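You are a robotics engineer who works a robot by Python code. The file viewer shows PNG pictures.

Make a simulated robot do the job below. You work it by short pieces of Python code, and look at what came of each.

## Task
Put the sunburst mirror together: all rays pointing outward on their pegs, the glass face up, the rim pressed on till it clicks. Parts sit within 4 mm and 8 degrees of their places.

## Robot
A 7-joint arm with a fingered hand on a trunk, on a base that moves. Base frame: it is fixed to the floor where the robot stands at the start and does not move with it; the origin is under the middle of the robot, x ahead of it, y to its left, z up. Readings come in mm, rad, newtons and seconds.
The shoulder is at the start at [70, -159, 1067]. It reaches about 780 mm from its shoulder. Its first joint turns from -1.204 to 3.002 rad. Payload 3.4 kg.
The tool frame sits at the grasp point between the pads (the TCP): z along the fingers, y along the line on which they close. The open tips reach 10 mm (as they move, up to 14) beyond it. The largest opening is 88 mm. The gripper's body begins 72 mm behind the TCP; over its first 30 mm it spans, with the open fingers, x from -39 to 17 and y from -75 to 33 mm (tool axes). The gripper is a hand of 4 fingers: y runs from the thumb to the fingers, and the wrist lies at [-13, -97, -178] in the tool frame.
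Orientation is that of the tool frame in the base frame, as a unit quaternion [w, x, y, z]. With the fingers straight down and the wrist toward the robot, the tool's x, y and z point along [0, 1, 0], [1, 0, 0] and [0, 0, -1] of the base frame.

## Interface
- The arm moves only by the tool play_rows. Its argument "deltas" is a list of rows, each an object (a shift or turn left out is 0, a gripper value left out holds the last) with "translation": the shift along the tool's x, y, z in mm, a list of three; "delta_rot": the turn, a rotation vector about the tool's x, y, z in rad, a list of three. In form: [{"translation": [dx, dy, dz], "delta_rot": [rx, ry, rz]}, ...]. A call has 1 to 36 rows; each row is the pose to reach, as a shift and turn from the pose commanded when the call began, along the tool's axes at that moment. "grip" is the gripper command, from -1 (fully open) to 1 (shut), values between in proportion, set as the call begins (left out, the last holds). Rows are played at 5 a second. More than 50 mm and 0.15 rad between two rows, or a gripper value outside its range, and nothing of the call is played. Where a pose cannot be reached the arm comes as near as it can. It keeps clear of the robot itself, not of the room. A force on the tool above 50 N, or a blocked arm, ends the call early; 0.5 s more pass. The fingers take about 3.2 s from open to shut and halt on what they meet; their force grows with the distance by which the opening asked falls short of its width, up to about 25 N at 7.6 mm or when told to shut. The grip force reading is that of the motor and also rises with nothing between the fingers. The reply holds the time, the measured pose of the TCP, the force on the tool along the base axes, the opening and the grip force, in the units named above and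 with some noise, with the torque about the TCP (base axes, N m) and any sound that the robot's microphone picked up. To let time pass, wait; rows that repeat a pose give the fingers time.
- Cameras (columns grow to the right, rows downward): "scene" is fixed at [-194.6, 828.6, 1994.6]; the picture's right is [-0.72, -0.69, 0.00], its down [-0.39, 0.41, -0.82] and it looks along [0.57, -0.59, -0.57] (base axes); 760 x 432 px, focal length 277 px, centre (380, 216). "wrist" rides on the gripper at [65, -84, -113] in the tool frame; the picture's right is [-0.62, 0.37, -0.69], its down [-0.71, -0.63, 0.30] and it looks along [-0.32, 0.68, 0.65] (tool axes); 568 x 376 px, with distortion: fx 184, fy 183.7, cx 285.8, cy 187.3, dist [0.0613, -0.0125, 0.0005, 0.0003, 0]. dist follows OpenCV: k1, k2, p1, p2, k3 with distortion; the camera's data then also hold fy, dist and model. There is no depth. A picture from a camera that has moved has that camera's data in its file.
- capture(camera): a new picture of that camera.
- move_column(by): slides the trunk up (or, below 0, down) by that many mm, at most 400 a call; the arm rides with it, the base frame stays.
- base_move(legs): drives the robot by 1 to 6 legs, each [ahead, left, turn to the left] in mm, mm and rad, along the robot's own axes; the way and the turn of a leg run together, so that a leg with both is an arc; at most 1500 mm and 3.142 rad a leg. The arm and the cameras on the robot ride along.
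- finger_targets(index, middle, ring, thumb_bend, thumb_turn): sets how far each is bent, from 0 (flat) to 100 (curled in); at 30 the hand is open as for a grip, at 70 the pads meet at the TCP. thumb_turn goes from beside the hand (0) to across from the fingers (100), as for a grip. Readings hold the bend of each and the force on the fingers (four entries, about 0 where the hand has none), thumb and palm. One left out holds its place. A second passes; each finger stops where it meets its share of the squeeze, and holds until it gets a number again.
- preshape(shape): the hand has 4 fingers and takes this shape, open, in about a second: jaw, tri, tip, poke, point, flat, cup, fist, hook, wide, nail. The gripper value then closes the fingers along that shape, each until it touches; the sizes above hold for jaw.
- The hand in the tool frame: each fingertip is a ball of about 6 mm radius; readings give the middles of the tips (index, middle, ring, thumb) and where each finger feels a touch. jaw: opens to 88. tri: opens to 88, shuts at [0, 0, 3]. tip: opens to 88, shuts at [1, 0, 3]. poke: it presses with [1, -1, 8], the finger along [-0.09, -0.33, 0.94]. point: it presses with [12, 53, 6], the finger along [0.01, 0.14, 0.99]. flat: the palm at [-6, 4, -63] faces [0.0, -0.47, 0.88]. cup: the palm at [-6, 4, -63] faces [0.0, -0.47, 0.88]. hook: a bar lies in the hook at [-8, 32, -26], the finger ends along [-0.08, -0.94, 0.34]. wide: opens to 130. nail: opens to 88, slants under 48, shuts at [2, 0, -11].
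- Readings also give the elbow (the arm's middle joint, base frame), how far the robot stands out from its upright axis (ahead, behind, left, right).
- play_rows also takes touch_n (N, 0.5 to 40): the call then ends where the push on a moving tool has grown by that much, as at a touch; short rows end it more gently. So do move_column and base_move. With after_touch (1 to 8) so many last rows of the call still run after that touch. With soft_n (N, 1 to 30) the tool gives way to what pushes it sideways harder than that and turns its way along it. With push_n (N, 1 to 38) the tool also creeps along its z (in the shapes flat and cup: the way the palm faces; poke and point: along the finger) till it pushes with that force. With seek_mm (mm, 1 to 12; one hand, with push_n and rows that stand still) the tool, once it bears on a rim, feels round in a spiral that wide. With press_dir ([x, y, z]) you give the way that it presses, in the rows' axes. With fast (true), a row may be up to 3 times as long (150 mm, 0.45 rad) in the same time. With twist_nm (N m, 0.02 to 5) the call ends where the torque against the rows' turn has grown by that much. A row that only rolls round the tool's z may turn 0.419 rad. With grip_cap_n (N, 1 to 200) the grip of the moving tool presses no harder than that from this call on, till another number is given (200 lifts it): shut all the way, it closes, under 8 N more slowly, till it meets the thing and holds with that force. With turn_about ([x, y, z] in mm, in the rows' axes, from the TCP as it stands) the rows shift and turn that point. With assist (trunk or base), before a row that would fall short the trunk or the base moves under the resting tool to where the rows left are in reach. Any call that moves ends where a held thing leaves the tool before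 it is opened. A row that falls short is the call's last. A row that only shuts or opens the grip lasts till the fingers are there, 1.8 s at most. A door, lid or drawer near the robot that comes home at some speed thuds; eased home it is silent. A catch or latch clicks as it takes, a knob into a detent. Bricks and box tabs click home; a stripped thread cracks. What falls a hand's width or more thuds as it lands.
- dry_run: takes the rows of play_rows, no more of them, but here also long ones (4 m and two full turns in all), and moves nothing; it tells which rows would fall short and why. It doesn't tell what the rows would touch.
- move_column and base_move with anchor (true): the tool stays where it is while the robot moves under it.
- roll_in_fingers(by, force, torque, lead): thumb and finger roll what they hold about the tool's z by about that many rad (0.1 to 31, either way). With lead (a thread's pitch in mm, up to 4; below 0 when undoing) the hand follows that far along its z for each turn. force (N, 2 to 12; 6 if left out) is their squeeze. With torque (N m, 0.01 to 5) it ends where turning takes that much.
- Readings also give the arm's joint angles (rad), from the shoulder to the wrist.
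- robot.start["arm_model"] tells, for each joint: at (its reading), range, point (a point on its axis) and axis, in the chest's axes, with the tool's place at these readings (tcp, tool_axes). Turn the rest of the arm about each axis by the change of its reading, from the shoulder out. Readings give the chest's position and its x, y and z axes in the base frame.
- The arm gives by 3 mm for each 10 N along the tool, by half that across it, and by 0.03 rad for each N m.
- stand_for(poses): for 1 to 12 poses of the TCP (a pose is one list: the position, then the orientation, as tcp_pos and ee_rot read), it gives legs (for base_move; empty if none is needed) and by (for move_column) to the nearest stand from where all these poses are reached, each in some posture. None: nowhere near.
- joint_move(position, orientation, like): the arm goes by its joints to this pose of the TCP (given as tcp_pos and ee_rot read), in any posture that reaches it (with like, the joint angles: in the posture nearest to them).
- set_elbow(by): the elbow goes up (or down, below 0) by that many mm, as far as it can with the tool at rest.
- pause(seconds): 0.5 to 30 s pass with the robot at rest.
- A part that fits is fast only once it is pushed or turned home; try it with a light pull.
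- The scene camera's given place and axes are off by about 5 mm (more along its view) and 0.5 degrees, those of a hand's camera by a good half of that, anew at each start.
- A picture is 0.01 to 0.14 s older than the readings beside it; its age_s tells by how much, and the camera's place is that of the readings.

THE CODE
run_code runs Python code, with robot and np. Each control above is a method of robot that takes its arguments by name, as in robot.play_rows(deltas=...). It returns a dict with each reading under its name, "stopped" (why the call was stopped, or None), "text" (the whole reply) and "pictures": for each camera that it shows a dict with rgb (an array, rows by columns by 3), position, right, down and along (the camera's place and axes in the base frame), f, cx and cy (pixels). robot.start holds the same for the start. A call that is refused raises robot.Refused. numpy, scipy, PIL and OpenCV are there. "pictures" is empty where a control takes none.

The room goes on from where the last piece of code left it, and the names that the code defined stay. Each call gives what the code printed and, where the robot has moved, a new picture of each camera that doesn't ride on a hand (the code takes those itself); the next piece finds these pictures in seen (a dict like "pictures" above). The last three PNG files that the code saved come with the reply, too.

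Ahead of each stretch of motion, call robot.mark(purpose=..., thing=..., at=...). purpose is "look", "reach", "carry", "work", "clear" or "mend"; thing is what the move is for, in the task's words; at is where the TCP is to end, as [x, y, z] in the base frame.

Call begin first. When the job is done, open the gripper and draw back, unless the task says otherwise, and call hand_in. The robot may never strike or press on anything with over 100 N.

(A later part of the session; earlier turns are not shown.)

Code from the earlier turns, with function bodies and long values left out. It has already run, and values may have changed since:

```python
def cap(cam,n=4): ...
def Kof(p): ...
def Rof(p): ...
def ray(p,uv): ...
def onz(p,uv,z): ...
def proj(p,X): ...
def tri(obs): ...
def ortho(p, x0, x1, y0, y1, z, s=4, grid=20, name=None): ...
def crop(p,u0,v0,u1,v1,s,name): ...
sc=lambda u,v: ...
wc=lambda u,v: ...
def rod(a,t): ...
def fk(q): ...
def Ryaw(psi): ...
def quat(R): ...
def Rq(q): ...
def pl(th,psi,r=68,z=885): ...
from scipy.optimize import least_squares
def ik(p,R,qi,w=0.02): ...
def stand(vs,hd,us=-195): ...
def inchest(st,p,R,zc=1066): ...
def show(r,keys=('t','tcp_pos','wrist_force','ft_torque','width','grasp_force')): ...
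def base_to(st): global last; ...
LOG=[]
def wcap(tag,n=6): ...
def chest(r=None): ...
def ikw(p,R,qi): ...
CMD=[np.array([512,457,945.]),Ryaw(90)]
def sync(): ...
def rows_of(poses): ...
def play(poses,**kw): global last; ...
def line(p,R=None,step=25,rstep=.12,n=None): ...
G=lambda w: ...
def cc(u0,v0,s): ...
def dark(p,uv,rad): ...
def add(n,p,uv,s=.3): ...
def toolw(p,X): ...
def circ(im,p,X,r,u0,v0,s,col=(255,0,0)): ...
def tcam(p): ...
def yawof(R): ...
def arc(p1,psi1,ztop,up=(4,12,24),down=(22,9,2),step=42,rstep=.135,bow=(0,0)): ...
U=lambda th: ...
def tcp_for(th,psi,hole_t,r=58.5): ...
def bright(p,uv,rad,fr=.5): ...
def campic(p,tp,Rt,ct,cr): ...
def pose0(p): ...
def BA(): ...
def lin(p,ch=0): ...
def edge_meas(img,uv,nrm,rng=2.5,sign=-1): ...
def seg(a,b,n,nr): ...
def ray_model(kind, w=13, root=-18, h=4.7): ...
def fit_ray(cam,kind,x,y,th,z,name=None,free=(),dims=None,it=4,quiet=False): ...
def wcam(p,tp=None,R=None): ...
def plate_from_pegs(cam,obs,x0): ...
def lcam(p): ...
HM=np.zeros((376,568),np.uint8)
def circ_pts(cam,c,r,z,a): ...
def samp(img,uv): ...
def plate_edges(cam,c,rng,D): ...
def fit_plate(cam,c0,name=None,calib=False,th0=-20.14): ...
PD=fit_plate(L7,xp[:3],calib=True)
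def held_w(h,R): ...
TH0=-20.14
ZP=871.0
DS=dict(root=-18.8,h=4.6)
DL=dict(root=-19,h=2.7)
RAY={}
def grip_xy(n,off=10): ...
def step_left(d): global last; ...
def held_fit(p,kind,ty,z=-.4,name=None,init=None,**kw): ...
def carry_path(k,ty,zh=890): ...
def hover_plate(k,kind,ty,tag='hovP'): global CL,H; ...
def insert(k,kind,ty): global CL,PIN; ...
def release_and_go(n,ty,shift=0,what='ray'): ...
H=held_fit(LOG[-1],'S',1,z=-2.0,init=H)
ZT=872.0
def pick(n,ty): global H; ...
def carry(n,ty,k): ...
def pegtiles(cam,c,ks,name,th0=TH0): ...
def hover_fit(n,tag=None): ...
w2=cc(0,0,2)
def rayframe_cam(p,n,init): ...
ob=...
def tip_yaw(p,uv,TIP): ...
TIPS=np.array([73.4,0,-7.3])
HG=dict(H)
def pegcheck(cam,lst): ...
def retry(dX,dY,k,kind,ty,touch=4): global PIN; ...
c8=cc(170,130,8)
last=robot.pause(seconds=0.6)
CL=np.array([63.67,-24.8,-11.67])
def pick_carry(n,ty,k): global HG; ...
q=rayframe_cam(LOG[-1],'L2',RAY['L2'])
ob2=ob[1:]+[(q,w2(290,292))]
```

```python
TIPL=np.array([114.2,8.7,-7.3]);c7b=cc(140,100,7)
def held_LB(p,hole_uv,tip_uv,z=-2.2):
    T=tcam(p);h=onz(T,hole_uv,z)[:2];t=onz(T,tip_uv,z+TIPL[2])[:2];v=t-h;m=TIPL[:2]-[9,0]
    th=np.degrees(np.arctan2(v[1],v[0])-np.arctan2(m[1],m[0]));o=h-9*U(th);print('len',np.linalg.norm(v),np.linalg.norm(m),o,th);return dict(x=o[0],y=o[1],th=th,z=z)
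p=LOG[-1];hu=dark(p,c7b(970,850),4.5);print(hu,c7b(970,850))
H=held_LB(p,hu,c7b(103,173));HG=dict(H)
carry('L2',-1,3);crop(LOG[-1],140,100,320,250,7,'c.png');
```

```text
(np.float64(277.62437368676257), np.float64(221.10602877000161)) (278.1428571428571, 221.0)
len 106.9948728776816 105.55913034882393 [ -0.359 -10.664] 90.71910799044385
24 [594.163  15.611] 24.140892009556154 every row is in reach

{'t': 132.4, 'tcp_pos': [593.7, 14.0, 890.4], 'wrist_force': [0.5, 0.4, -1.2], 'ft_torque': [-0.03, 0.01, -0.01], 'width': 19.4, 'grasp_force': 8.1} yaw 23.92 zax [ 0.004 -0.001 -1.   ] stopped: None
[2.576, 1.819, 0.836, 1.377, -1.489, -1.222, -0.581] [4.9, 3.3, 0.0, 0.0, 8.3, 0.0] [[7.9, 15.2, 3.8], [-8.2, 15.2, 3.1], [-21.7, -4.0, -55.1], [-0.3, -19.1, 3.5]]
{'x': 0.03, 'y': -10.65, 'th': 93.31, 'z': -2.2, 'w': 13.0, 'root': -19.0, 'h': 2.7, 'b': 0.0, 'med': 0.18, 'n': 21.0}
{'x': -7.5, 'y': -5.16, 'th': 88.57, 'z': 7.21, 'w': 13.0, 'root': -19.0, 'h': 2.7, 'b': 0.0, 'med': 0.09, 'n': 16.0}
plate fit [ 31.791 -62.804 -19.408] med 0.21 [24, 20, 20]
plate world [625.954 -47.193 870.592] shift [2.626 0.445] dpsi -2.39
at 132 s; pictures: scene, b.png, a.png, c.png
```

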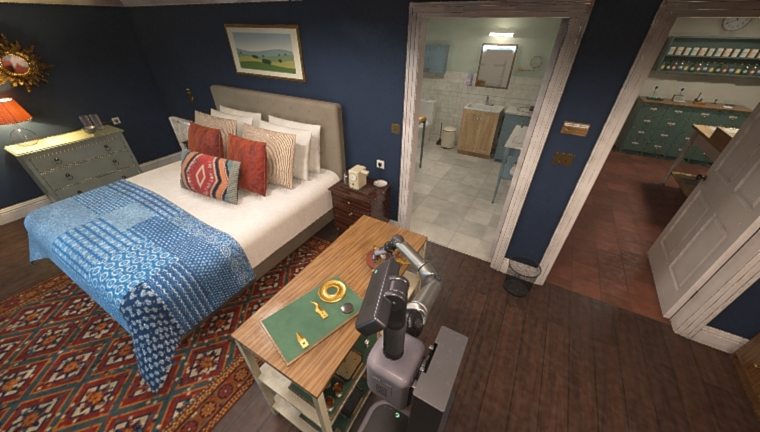

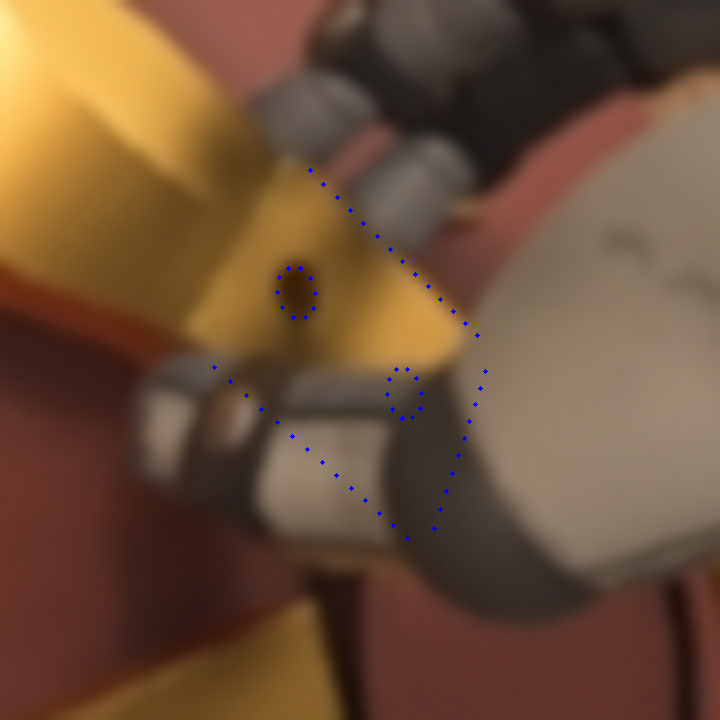

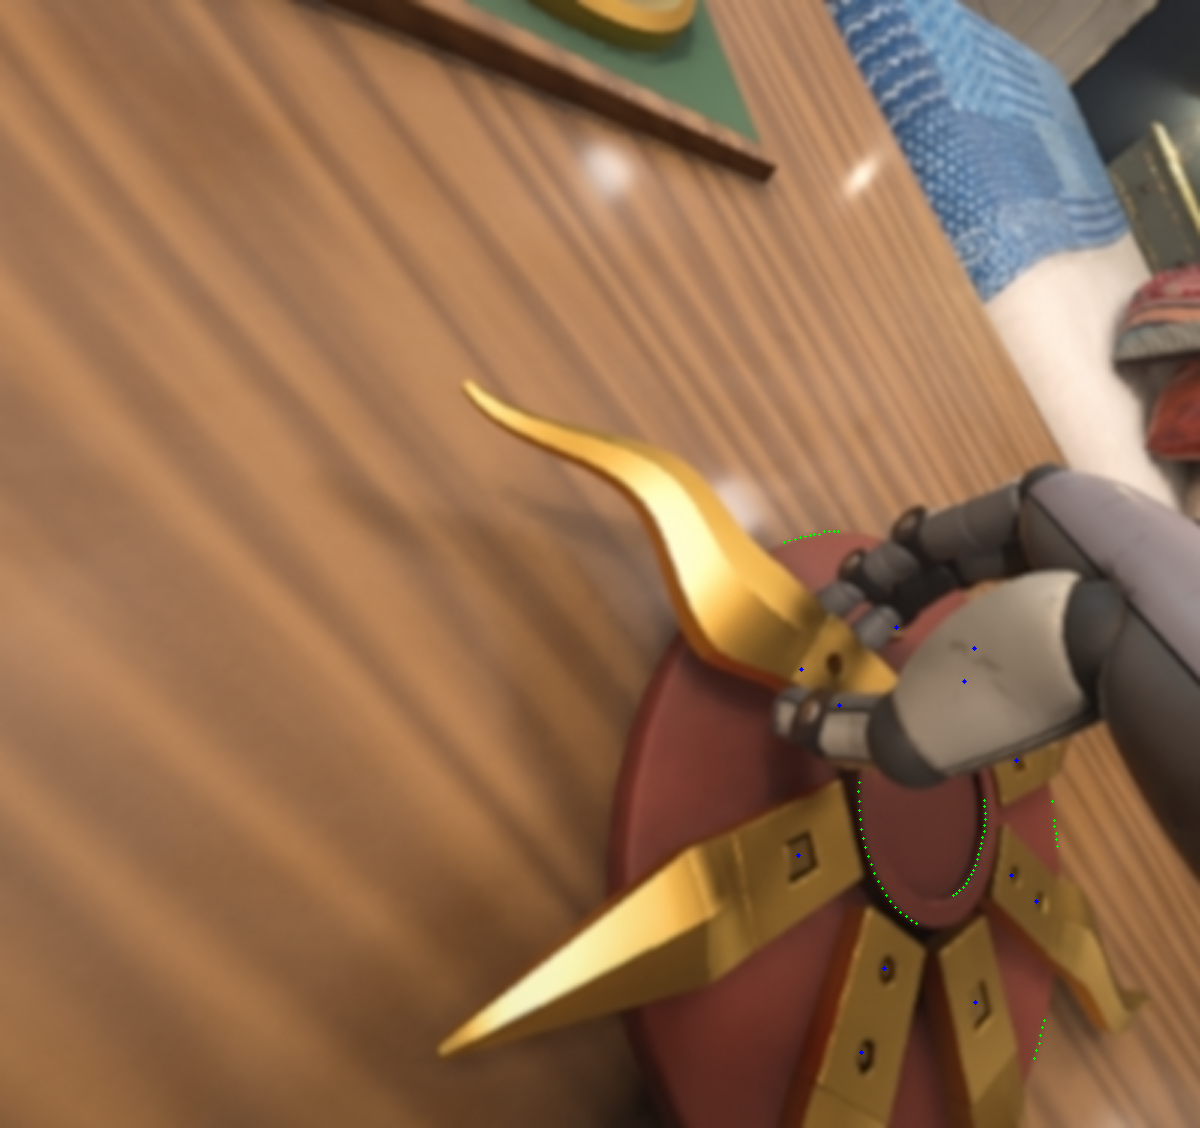

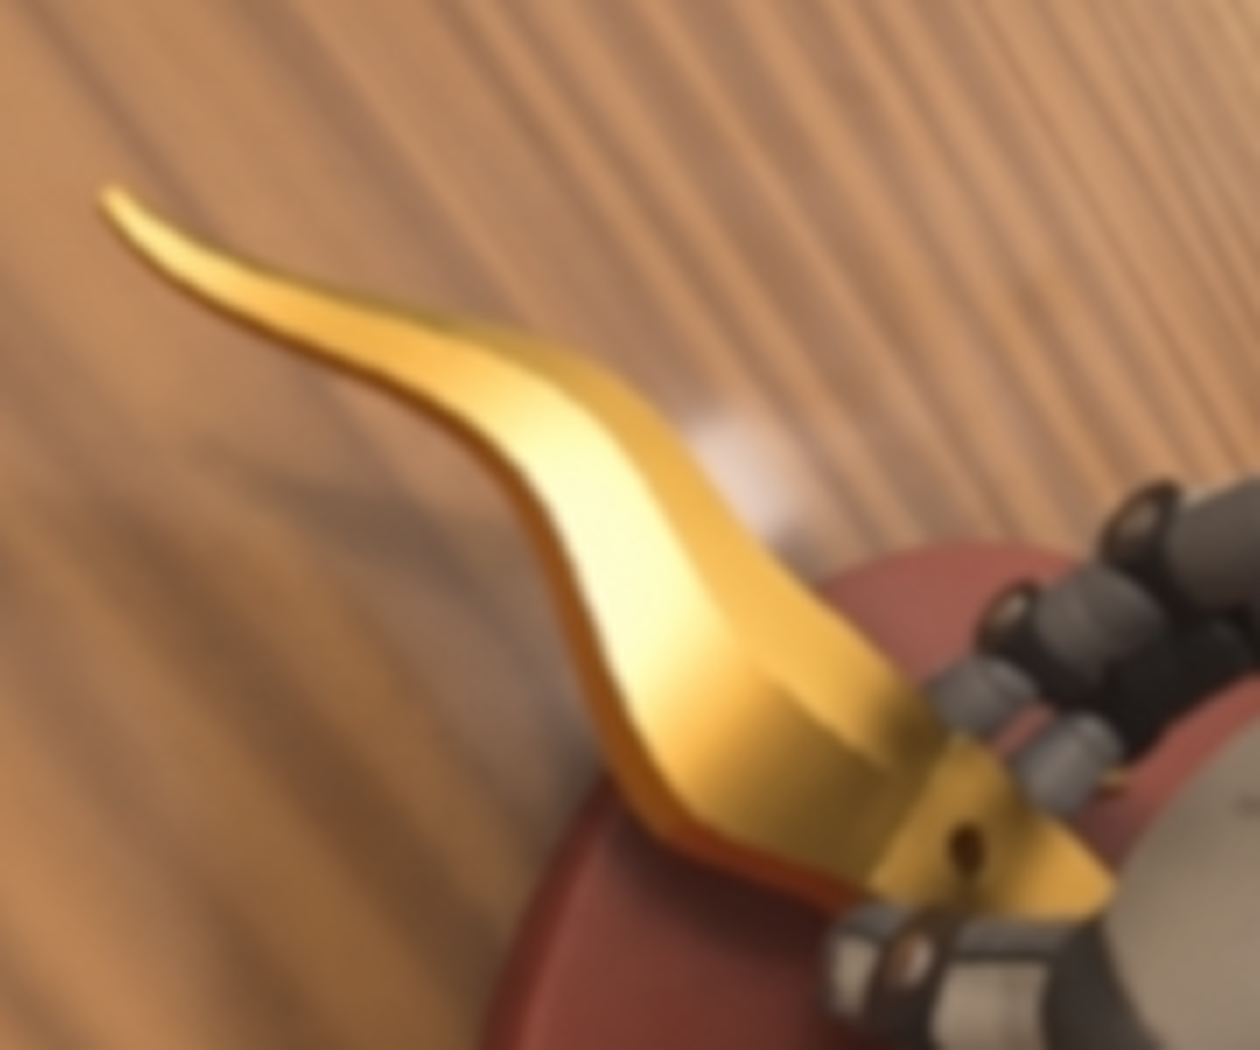

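```python
p=LOG[-1];cam=lcam(p);hu=dark(p,c7b(966,850),4.2);print(hu)
H=held_LB(p,hu,c7b(103,189),z=-2.0)
def nbr_check(cam,ks):
    for k in ks:
        kind='S' if k%2==0 else 'L';P=CL[:2]+59*U(TH0+45*k);r=fit_ray(cam,kind,*P,TH0+45*k,CL[2]+1.7,dims=DS if kind=='S' else DL,quiet=True);print(k,np.array([r['x'],r['y']])-P,round(r['th']-TH0-45*k,2),r['n'])
nbr_check(cam,[4,-3,-2,-1]);pegtiles(cam,CL,[4,-3,-2,-1,0,2],'a.png');print(pose0(p)[0]+CL)
```

```text
(np.float64(277.74537465309896), np.float64(221.43709528214617))
len 106.04476179182602 105.55913034882393 [ -0.561 -10.799] 91.30559347265387
4 [-0.001 -0.015] 4.6 35
-3 [-0.098 -0.124] 1.31 35
-2 [-0.161  0.688] 1.63 34
-1 [-0.623  0.935] -0.97 36
[625.317 -48.588 871.621]
at 132 s; pictures: a.png
```

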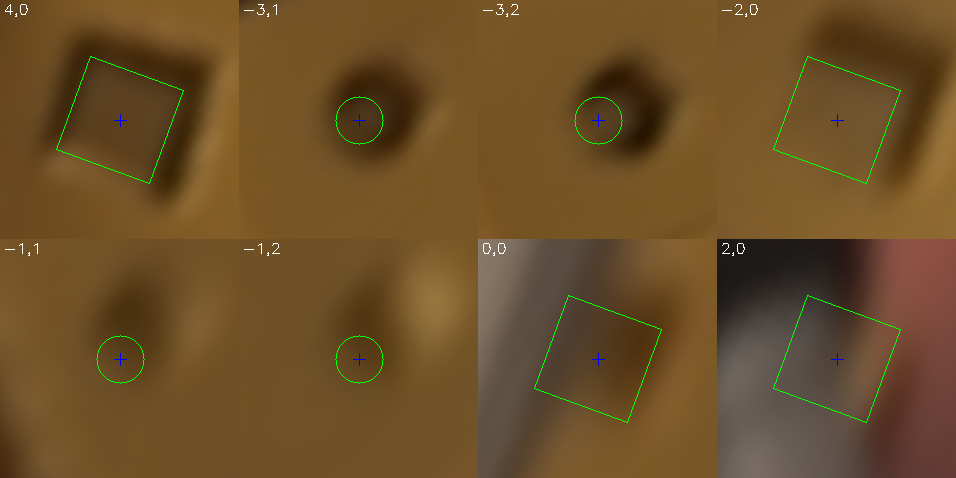

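```python
def insert(k,kind,ty,touch=4.5):
    global CL,PIN
    p=LOG[-1];Rm=pose0(p)[1];th=TH0+45*k
    dpsi=(th-H['th']-yawof(Rm)+180)%360-180;Rz=rod([0,0,1],np.radians(dpsi))
    d=CL[:2]+59*U(th)-held_w(H,Rz@Rm)[:2];R=Rz@CMD[1];xy=CMD[0][:2]+d;zp=CMD[0][2]+CL[2];print('d',d,dpsi)
    path=line([*xy,zp+14],R,n=2)+[(np.array([*xy,zp+h]),R) for h in (12.6,11.4,10.2,9,7.7,6.3,4.9,3.5,2.3)]
    play(path,touch_n=touch);show(last);PIN=(xy,zp,R);print('tool force',Rq(last['ee_rot']).T@np.array(last['wrist_force']))
    p=wcap('seat');CL=c=fit_plate(lcam(p),[*(CL[:2]-d),ZP-last['tcp_pos'][2]])
    print('peg in tool',pose0(p)[1].T@np.r_[c[:2]+59*U(th),c[2]],'hole',H['y'],H['x']);crop(p,220,160,340,280,8,'b.png');return c[2]>-4.8
H=held_LB(p,hu,c7b(103,189),z=-2.2)
ok=insert(3,'L',-1)
```

```text
len 106.22713432941177 105.55913034882393 [ -0.413 -10.916] 91.30995608739227
d [2.996 0.899] -0.39456246547001683
{'t': 134.9, 'tcp_pos': [595.5, 16.0, 875.6], 'wrist_force': [0.0, -0.9, 1.2], 'ft_torque': [-0.02, -0.01, -0.02], 'width': 19.4, 'grasp_force': 7.5} yaw 23.99 zax [ 0.004 -0.001 -1.   ] stopped: None
tool force [-0.825 -0.361 -1.2  ]
plate fit [ 29.493 -64.041  -4.   ] med 0.21 [18, 24, 19]
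peg in tool [-11.498   0.007   4.024] hole -10.915995979829093 -0.4128931498689288
at 135 s; pictures: scene, b.png
```

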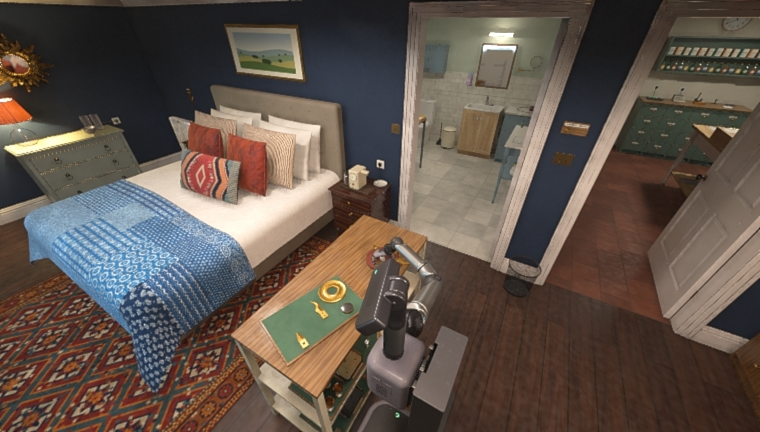

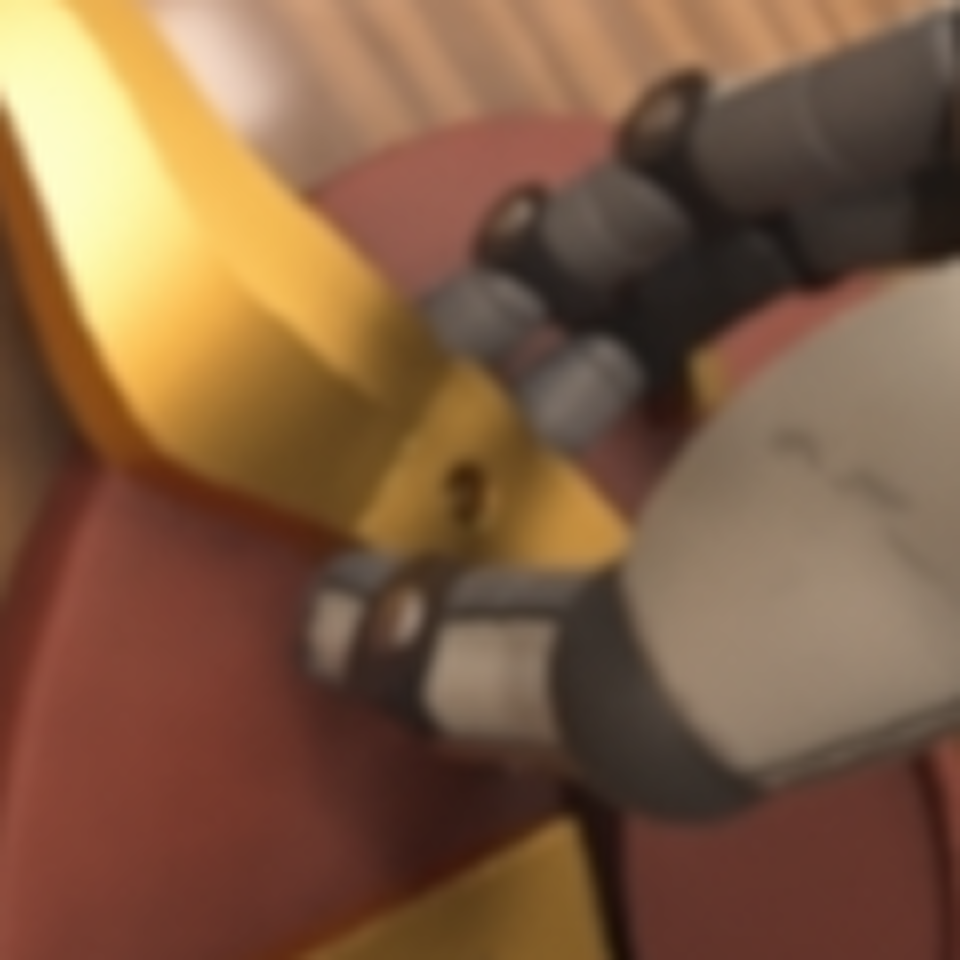

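```python
C=np.array([624.5,-47.5])
if release_and_go('S3',-1,what='long ray'):
    p=LOG[-1];r=fit_ray(wcam(p,tp=(pose0(p)[0]+CMD[0])/2),'S',*RAY['S3'],ZT,dims=DS)
    if r['n']>25 and np.hypot(r['x']-RAY['S3'][0],r['y']-RAY['S3'][1])<3.5 and abs(r['th']-RAY['S3'][2])<1.5:
        RAY['S3']=(r['x'],r['y'],r['th']);pick_carry('S3',-1,2);crop(LOG[-1],170,130,320,250,8,'c.png')
```

```text
21 every row is in reach

{'t': 137.0, 'tcp_pos': [595.6, 15.5, 875.5], 'wrist_force': [0.4, 0.5, 0.6], 'ft_torque': [0.01, 0.04, -0.01], 'width': 34.2, 'grasp_force': 0.0} yaw 23.99 zax [ 0.002 -0.001 -1.   ] stopped: None
{'t': 141.7, 'tcp_pos': [508.7, 572.4, 910.3], 'wrist_force': [-0.6, -0.8, -0.4], 'ft_torque': [0.02, -0.01, 0.01], 'width': 37.1, 'grasp_force': 0.0} yaw -95.96 zax [ 0.006 -0.002 -1.   ] stopped: None
[2.187, -0.218, 0.71, 1.239, -0.735, -1.686, 2.838]
{'x': 499.62, 'y': 574.74, 'th': -5.8, 'z': 872.0, 'w': 13.0, 'root': -18.8, 'h': 4.6, 'b': 0.0, 'med': 0.09, 'n': 35.0}
before (499.4, 574, -5.7)
{'x': 499.62, 'y': 574.74, 'th': -5.8, 'z': 872.0, 'w': 13.0, 'root': -18.8, 'h': 4.6, 'b': 0.0, 'med': 0.09, 'n': 35.0}
{'t': 145.1, 'tcp_pos': [508.3, 573.1, 871.0], 'wrist_force': [0.9, 0.4, 1.8], 'ft_torque': [-0.02, 0.0, -0.01], 'width': 37.1, 'grasp_force': 0.0} yaw -95.73 zax [ 0.004  0.002 -1.   ] stopped: None
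[0.1, 0.3, 0.0, 0.0, 1.4, 0.0] [None, None, None, [3.0, -28.4, 10.4]]
{'t': 146.7, 'tcp_pos': [508.1, 573.0, 871.0], 'wrist_force': [0.0, -0.6, 3.8], 'ft_torque': [0.03, 0.03, 0.0], 'width': 21.0, 'grasp_force': 8.3} yaw -95.73 zax [ 0.004  0.002 -1.   ] stopped: None
[4.6, 4.6, 0.0, 0.0, 10.1, 0.0] [[7.2, 14.7, 2.5], [-7.8, 15.0, 2.3], [-21.8, -4.2, -50.4], [0.8, -19.4, 2.3]]
{'x': 0.11, 'y': -10.94, 'th': 90.17, 'z': -2.4, 'w': 13.0, 'root': -18.8, 'h': 4.6, 'b': 0.0, 'med': 0.08, 'n': 19.0}
{'x': -0.01, 'y': -10.88, 'th': 90.5, 'z': -2.3, 'w': 13.0, 'root': -18.8, 'h': 4.6, 'b': 0.0, 'med': 0.07, 'n': 19.0}
finger centre -0.8749999999999996
22 [648.512  18.191] -20.314585263103965 every row is in reach

{'t': 152.3, 'tcp_pos': [647.7, 15.9, 890.0], 'wrist_force': [-0.3, 0.6, -0.5], 'ft_torque': [0.01, -0.01, -0.02], 'width': 21.5, 'grasp_force': 8.0} yaw -20.62 zax [ 0.002  0.004 -1.   ] stopped: None
[2.805, 0.93, -0.414, 1.461, -1.058, -0.38, 0.476] [3.7, 4.4, 0.1, 0.0, 7.9, 0.0] [[7.2, 14.7, 2.5], [-7.9, 15.2, 3.6], [-20.9, -3.2, -54.9], [0.8, -19.4, 2.3]]
{'x': 0.16, 'y': -10.9, 'th': 91.0, 'z': -2.4, 'w': 13.0, 'root': -18.8, 'h': 4.6, 'b': 0.0, 'med': 0.08, 'n': 14.0}
{'x': -4.17, 'y': -7.55, 'th': 92.14, 'z': 2.95, 'w': 13.0, 'root': -18.8, 'h': 4.6, 'b': 0.0, 'med': 0.06, 'n': 15.0}
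plate fit [-23.901 -68.465 -20.531] med 0.1 [10, 21, 20]
plate world [624.611 -50.274 869.469] shift [ 0.097 -2.821] dpsi -0.55
at 152 s; pictures: scene, b.png, a.png, c.png
```

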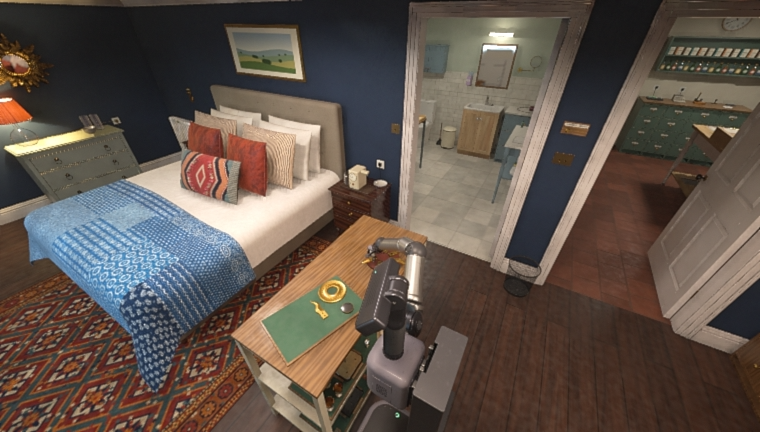

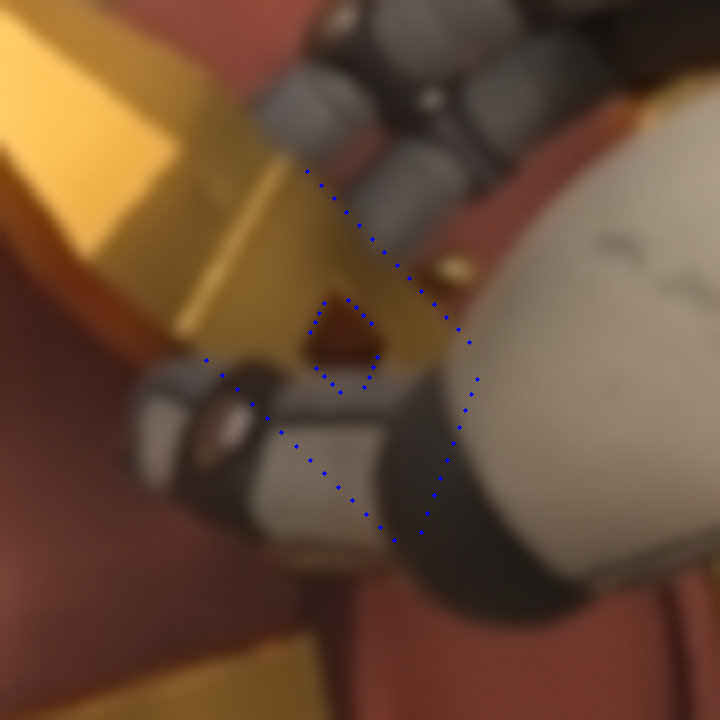

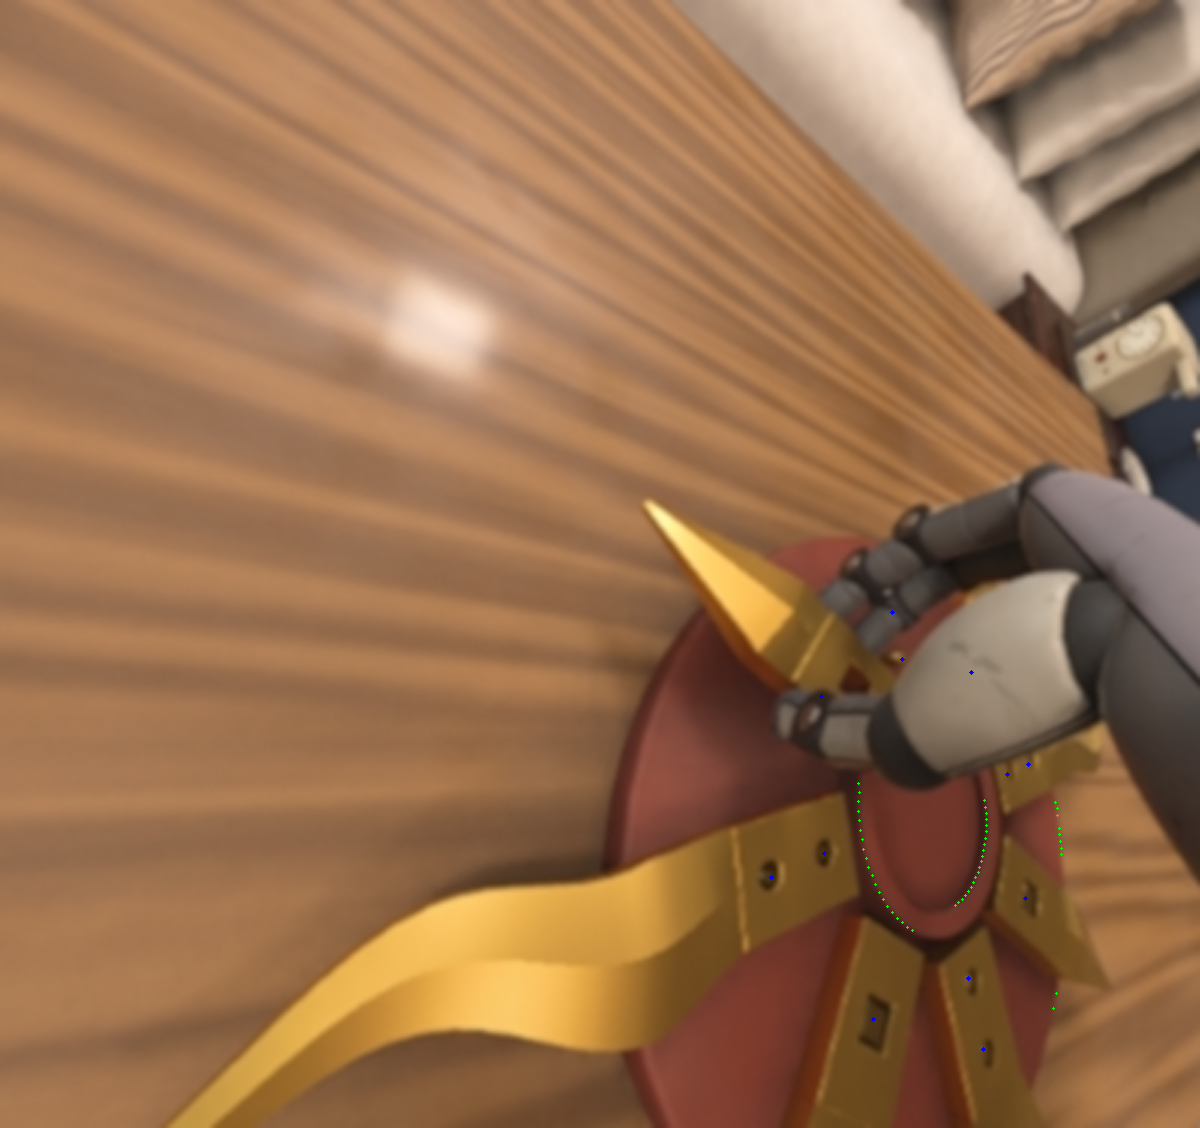

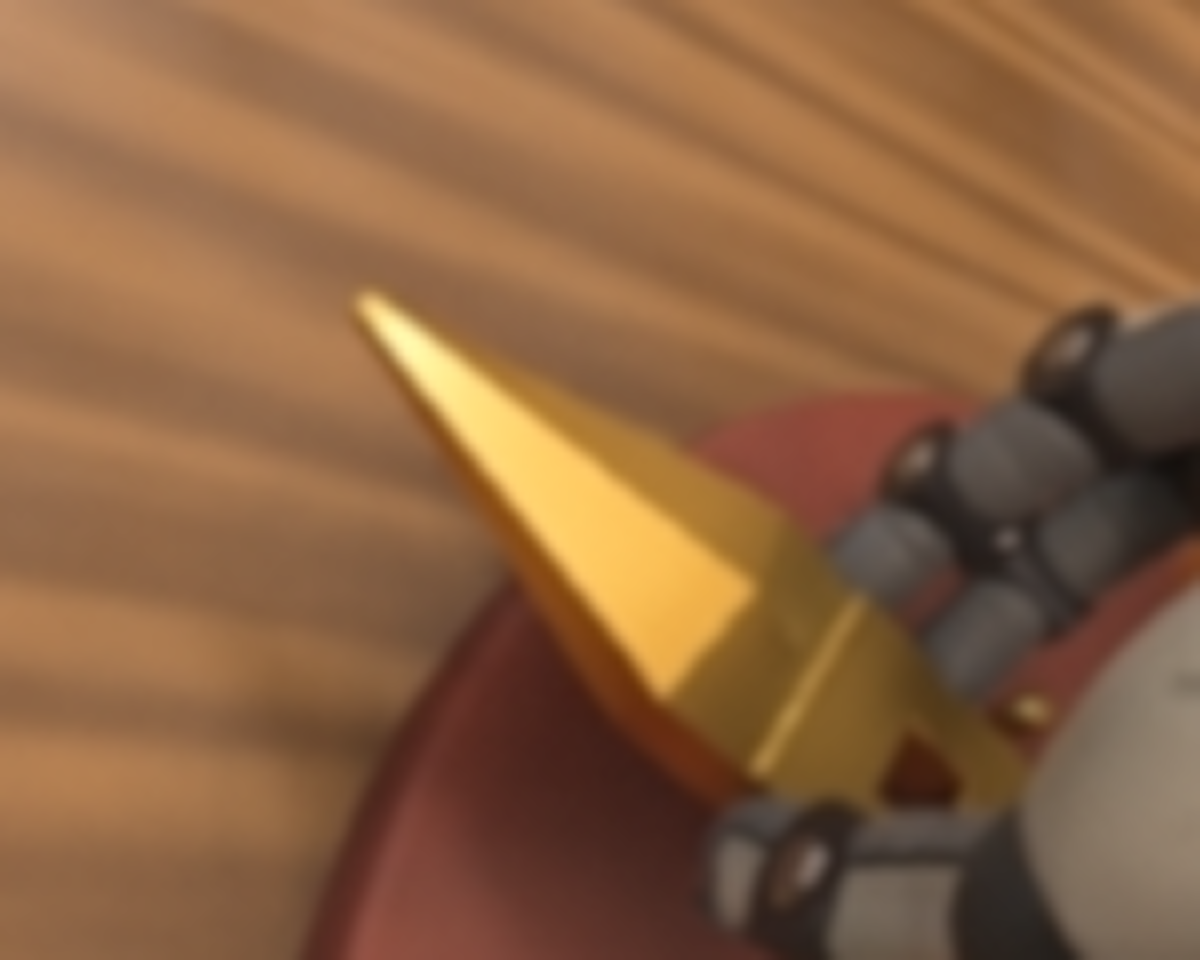

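```python
p=LOG[-1];cam=lcam(p);H['th']=tip_yaw(p,c8(360,295),TIPS)
nbr_check(cam,[3,4,-3,-2]);pegtiles(cam,CL,[3,4,-3,-2,1],'a.png');print(pose0(p)[0]+CL)
a=np.radians(np.arange(0,60,3.));uv,n,_=circ_pts(cam,CL,PD['R'],CL[2]+PD['zR'],a);rgb=cam['rgb']/255.
print(np.c_[np.degrees(a),uv,np.array(edge_meas((rgb[...,1]-rgb[...,2])/(rgb[...,0]+.01),uv,n,3,1)).T].T)
```

```text
tip len 74.57578748674452 th 91.17574715883606
3 [0.782 1.338] -1.58 30
4 [0.512 1.341] 4.96 24
-3 [-0.559  1.099] 1.8 26
-2 [0.357 0.746] 1.39 29
[624.161 -51.81  869.782]
[[  0.      3.      6.      9.     12.     15.     18.     21.     24.     27.     30.     33.     36.     39.     42.     45.     48.     51.
   54.     57.   ]
 [308.069 305.537 302.938 300.271 297.537 294.736 291.868 288.936 285.941 282.884 279.767 276.595 273.369 270.095 266.777 263.421 260.033 256.621
  253.195 249.763]
 [188.602 186.968 185.473 184.123 182.928 181.893 181.028 180.342 179.845 179.546 179.457 179.589 179.954 180.566 181.436 182.579 184.009 185.74
  187.785 190.16 ]
 [  3.      2.6     3.      2.9     3.      2.2     1.      1.1     1.2     2.1     0.6     0.4     0.6     1.3     1.      1.3     1.4     2.2
   -4.     -1.7  ]
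 [  0.      0.026   0.      0.02    0.      0.045   0.045   0.048   0.045   0.035   0.036   0.039   0.04    0.04    0.036   0.045   0.044   0.015
    0.      0.007]]
at 152 s; pictures: a.png
```

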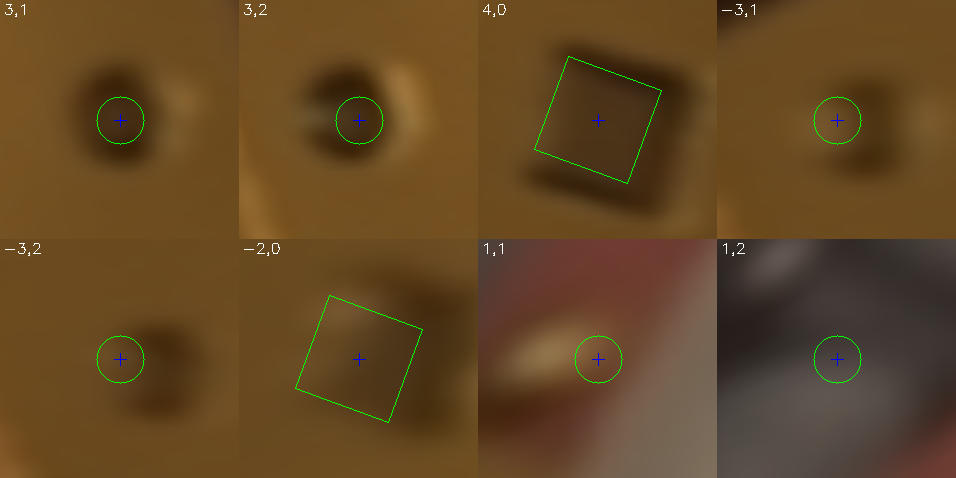

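```python
PD.update(Rn=100.3,zn=-19.)
def plate_edges(cam,c,rng,D):
    rgb=cam['rgb'].astype(float)/255;gr=(rgb[...,1]+.01)/(rgb[...,0]+.01);gb=(rgb[...,1]-rgb[...,2])/(rgb[...,0]+.01);out=[]
    for key,zk,na in (('R','zR',240),('Rn','zn',120),('ri','zr',90),('ro','zr',90)):
        a=np.arange(na)*2*np.pi/na;uv,n,face=circ_pts(cam,c,D[key],c[2]+D[zk],a)
        ok=(uv[:,0]>5)&(uv[:,0]<562)&(uv[:,1]>5)&(uv[:,1]<370)&(samp(HM.astype(float),uv)<.1)
        if key=='R': t,m=edge_meas(rgb[...,1],uv,n,rng,1);ok&=(face<-.05)&(m>.008);ins=-1
        elif key=='Rn': t,m=edge_meas(rgb[...,1],uv,n,rng,1);ok&=(face>.15)&(m>.012);ins=-1
        elif key=='ri': t,m=edge_meas(rgb[...,0],uv,n,rng,1);ok&=(face<-.45)&(m>.04);ins=1
        else: t,m=edge_meas(rgb[...,0],uv,n,rng,-1);ok&=(face>.15)&(m>.04);ins=-1
        tg=uv+t[:,None]*n;q=tg+ins*2*n;ok&=(samp(gb,q)<.13)&(samp(gr,q)<.66)
        if key[0]=='R': ok&=(samp(gb,tg+2.5*n)>.12)&(samp(gb,tg+2.5*n)<.33)
        out.append((key,zk,a[ok],tg[ok],n[ok]))
    return out
hp=[o for o in LOG if o['tag']=='hovP'];cal=[(lcam(hp[-3]),np.array([65.451,-23.71,-16.738])),(lcam(hp[-2]),np.array([31.791,-62.804,-19.408]))]
for rng in (6,2):
    Es=[plate_edges(cm,c,rng,PD)[1] for cm,c in cal]
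    s=least_squares(lambda v:np.concatenate([((circ_pts(cm,c,v[0],c[2]+v[1],e[2])[0]-e[3])*e[4]).sum(1) for (cm,c),e in zip(cal,Es)]+[[(v[0]-100)*2]]),[PD['Rn'],PD['zn']],loss='cauchy',f_scale=.4)
    PD['Rn'],PD['zn']=s.x;print(s.x,np.median(abs(s.fun)),len(s.fun))
CL=fit_plate(cam,CL+[0,1.5,1],'b.png');nbr_check(cam,[3,4,-3,-2]);pegtiles(cam,CL,[3,4,-3,-2,1],'a.png');print(pose0(p)[0]+CL)
```

```text
[100.041 -20.894] 0.11991614452928828 15
[100.049 -20.962] 0.15893924920684147 14
plate fit [-23.801 -66.462 -18.811] med 0.2 [14, 12, 21, 20]
3 [0.193 1.104] -1.57 43
4 [0.385 1.037] 5.14 25
-3 [-0.517  1.17 ] 1.91 30
-2 [0.097 1.178] 1.45 33
[624.26  -49.807 871.502]
at 152 s; pictures: b.png, a.png
```

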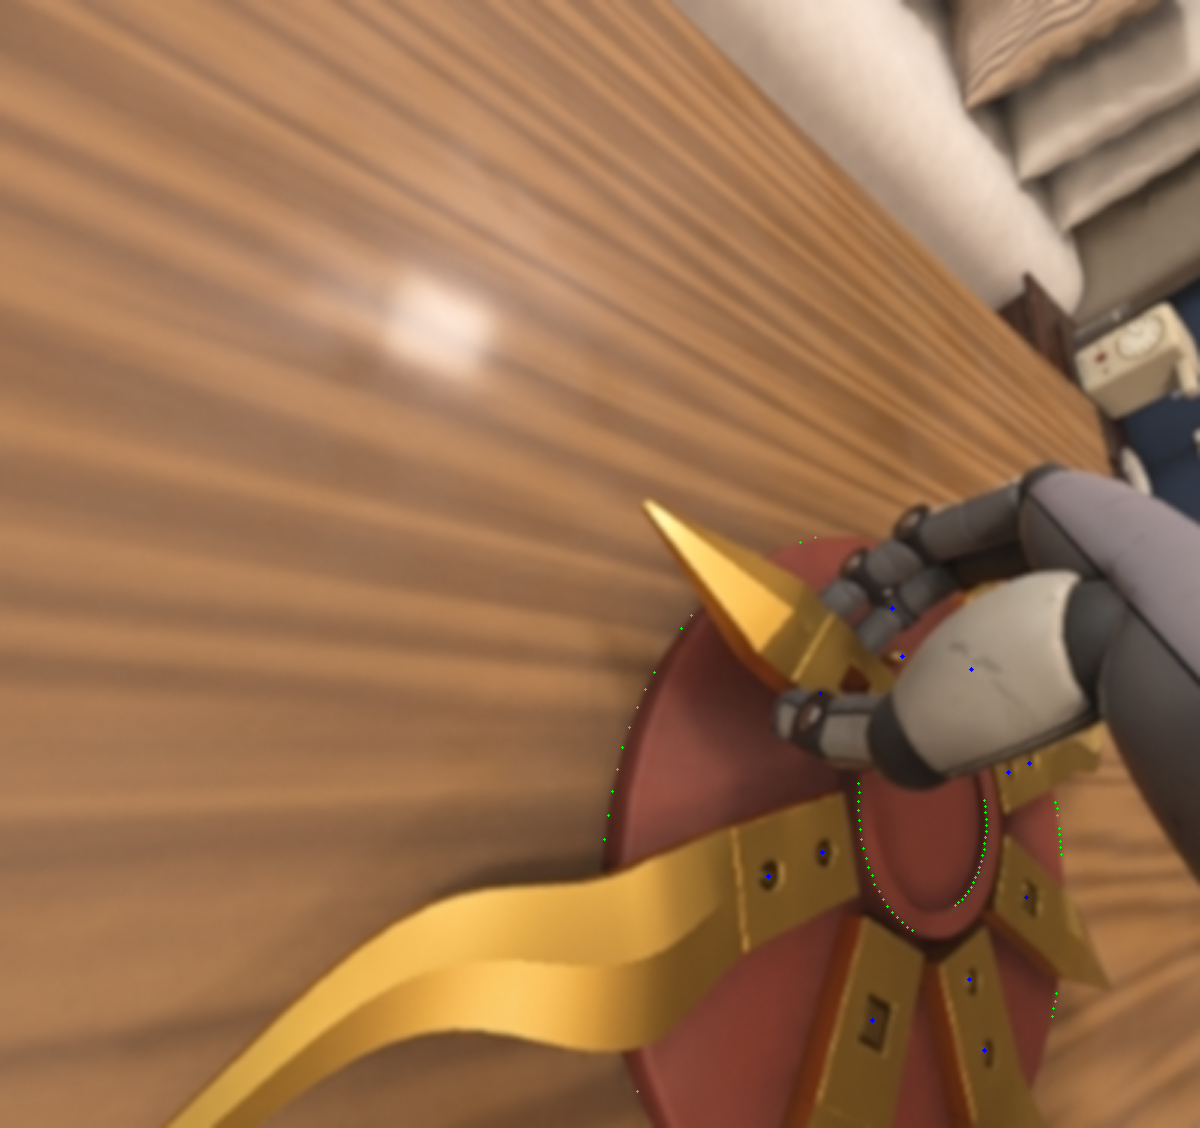

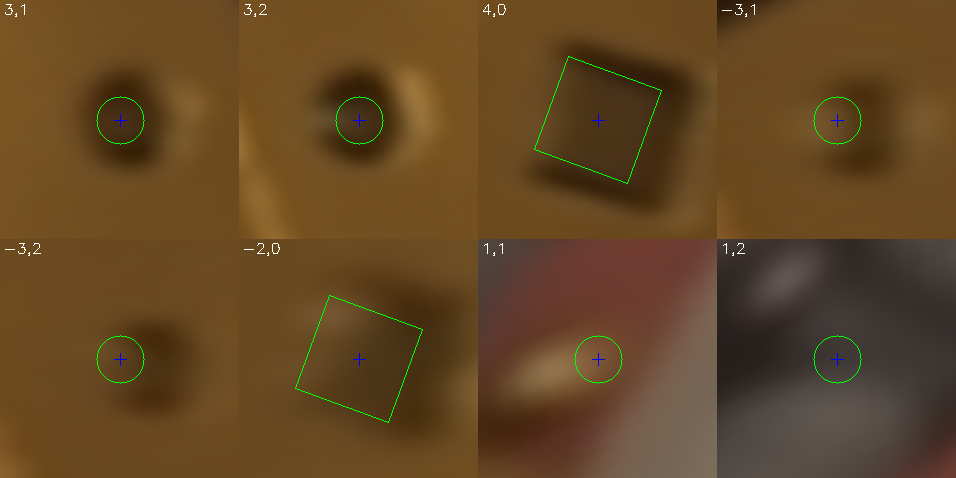

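```python
CL=np.array([-23.85,-66.0,-18.9])
ok=insert(2,'S',-1)
```

```text
d [ 0.277 -0.403] -0.7241346238395181
{'t': 154.9, 'tcp_pos': [648.4, 16.9, 874.4], 'wrist_force': [-0.2, -0.3, 2.1], 'ft_torque': [0.0, 0.01, 0.0], 'width': 21.5, 'grasp_force': 8.1} yaw -21.03 zax [ 0.003  0.007 -1.   ] stopped: None
tool force [-0.337 -0.079 -2.102]
plate fit [-23.899 -66.888  -3.745] med 0.24 [17, 12, 25, 18]
peg in tool [-12.045   0.783   3.651] hole -10.904110783219684 0.15659914963131344
at 155 s; pictures: scene, b.png
```

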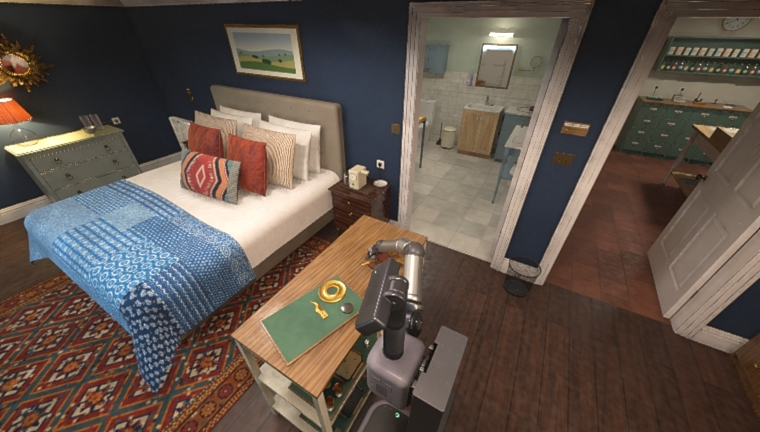

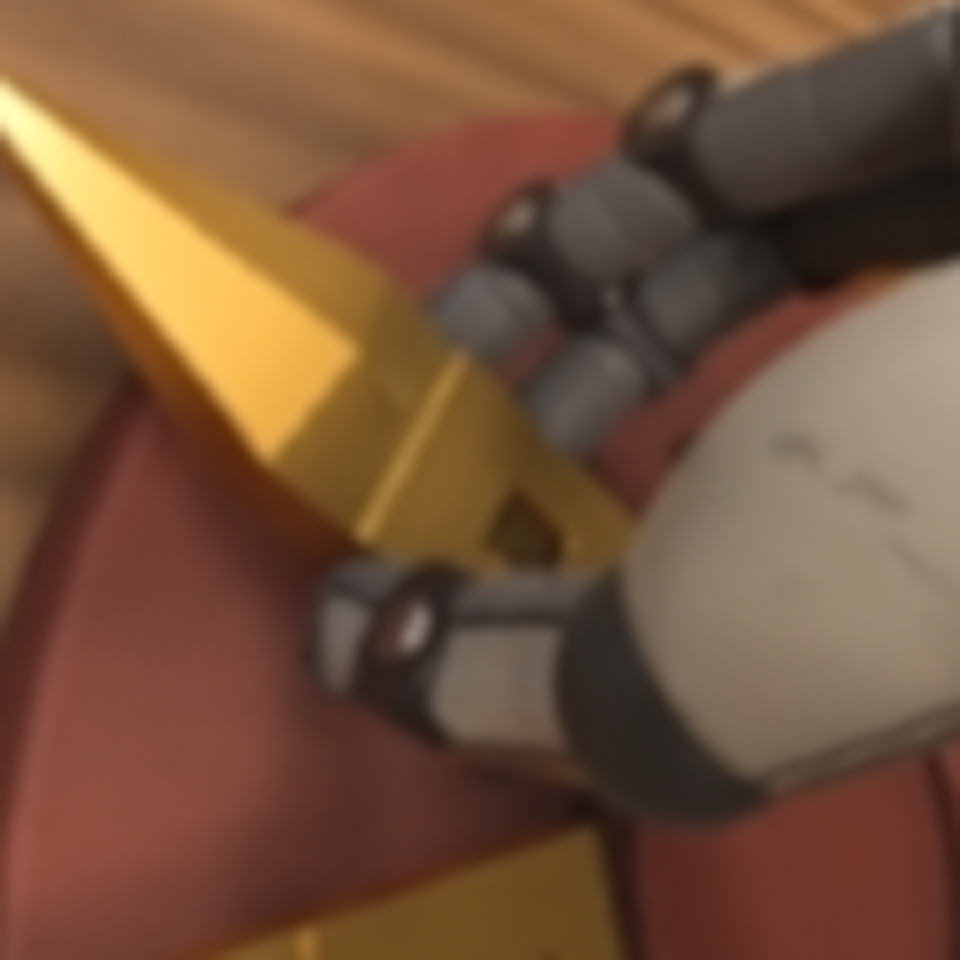

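```python
if release_and_go('L1',-1,what='short ray'):
    p=LOG[-1];r=fit_ray(wcam(p,tp=(pose0(p)[0]+CMD[0])/2),'L',*RAY['L1'],ZT,dims=DL)
    if r['n']>20 and np.hypot(r['x']-RAY['L1'][0],r['y']-RAY['L1'][1])<3.5 and abs(r['th']-RAY['L1'][2])<1.5:
        RAY['L1']=(r['x'],r['y'],(r['th']-1.7)/2);pick('L1',-1);crop(LOG[-1],140,100,320,250,7,'c.png')
```

```text
16 every row is in reach

{'t': 156.9, 'tcp_pos': [647.9, 16.7, 874.4], 'wrist_force': [-0.4, -0.9, 0.6], 'ft_torque': [0.02, -0.01, -0.03], 'width': 37.2, 'grasp_force': 0.1} yaw -21.19 zax [-0.     0.007 -1.   ] stopped: None
{'t': 160.9, 'tcp_pos': [610.1, 451.1, 909.1], 'wrist_force': [-0.4, 0.1, -0.8], 'ft_torque': [0.0, 0.03, 0.0], 'width': 37.9, 'grasp_force': 0.1} yaw -91.49 zax [ 0.004 -0.002 -1.   ] stopped: None
[2.278, -0.229, 0.154, 1.264, -0.525, -1.386, 2.318]
{'x': 598.89, 'y': 460.79, 'th': 13.53, 'z': 872.0, 'w': 13.0, 'root': -19.0, 'h': 2.7, 'b': 0.0, 'med': 0.05, 'n': 3.0}
before (599.6, 452.5, -1.7)
{'x': 598.89, 'y': 460.79, 'th': 13.53, 'z': 872.0, 'w': 13.0, 'root': -19.0, 'h': 2.7, 'b': 0.0, 'med': 0.05, 'n': 3.0}
at 161 s; pictures: scene, a.png, w.png
```

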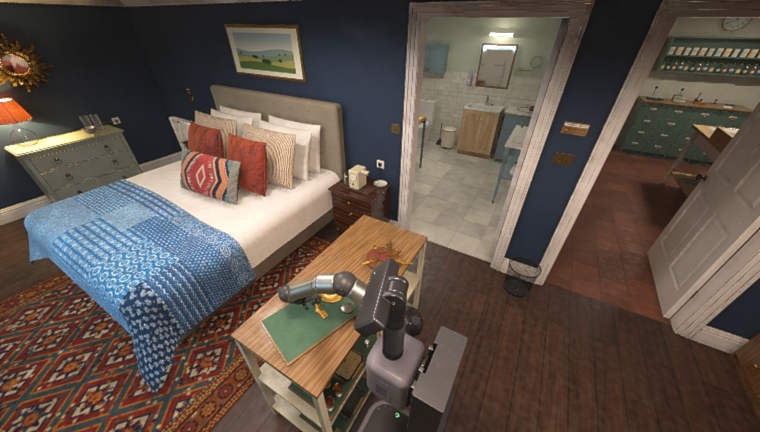

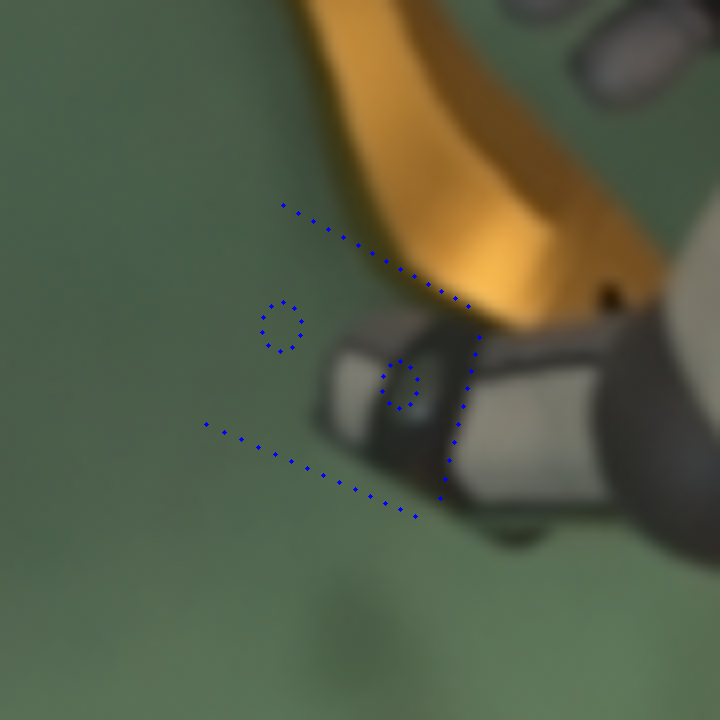

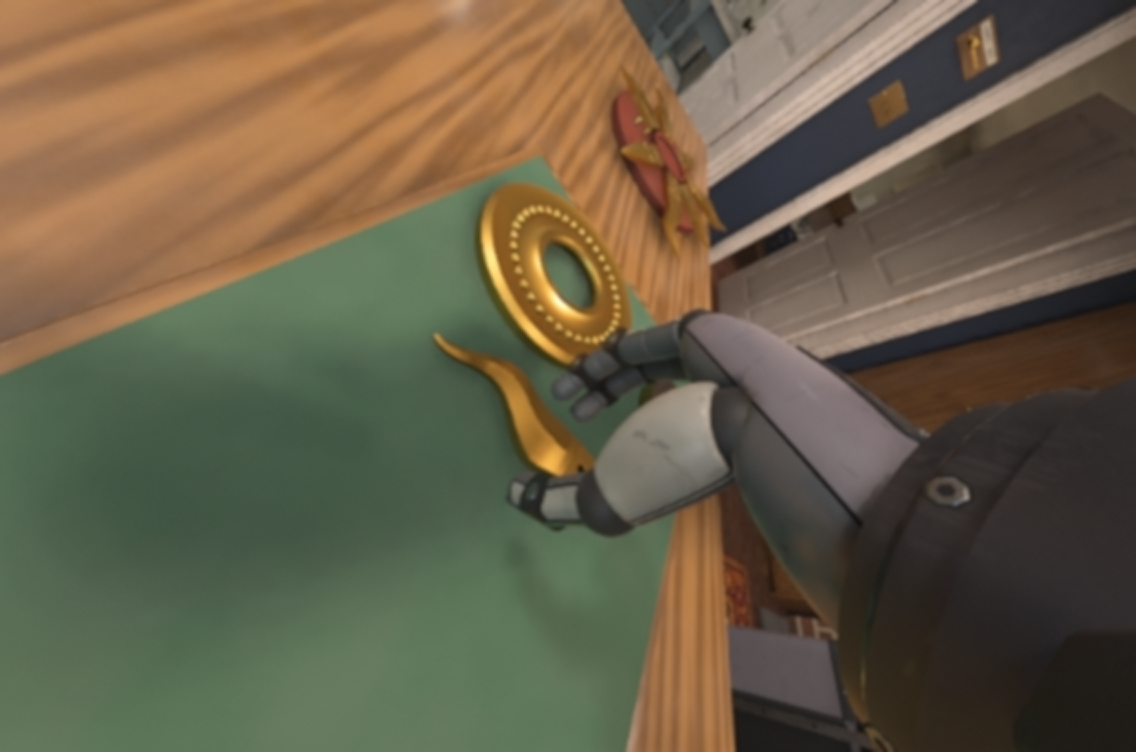

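```python
p=LOG[-1];cam=wcam(p,tp=(pose0(p)[0]+CMD[0])/2)
h=onz(cam,dark(p,w2(582,468),3.5),ZT)[:2];t=onz(cam,w2(436,334),ZT-7.3)[:2];v=t-h;m=TIPL[:2]-[9,0]
th=np.degrees(np.arctan2(v[1],v[0])-np.arctan2(m[1],m[0]));o=h-9*U(th);print(o,th,np.linalg.norm(v))
PIC={q['tag']:q for q in LOG}
r=fit_ray(wcam(PIC['hovS2']),'L',*o,th,ZT,dims=DL,name='a.png')
ortho(wcam(PIC['hovS2']),440,740,200,600,870,s=3,grid=20,name='b.png');
```

```text
[552.679 429.938] -6.544053584691816 108.9095439075647
{'x': 555.04, 'y': 431.59, 'th': -6.3, 'z': 872.0, 'w': 13.0, 'root': -19.0, 'h': 2.7, 'b': 0.0, 'med': 0.13, 'n': 34.0}
at 161 s; pictures: a.png, b.png
```

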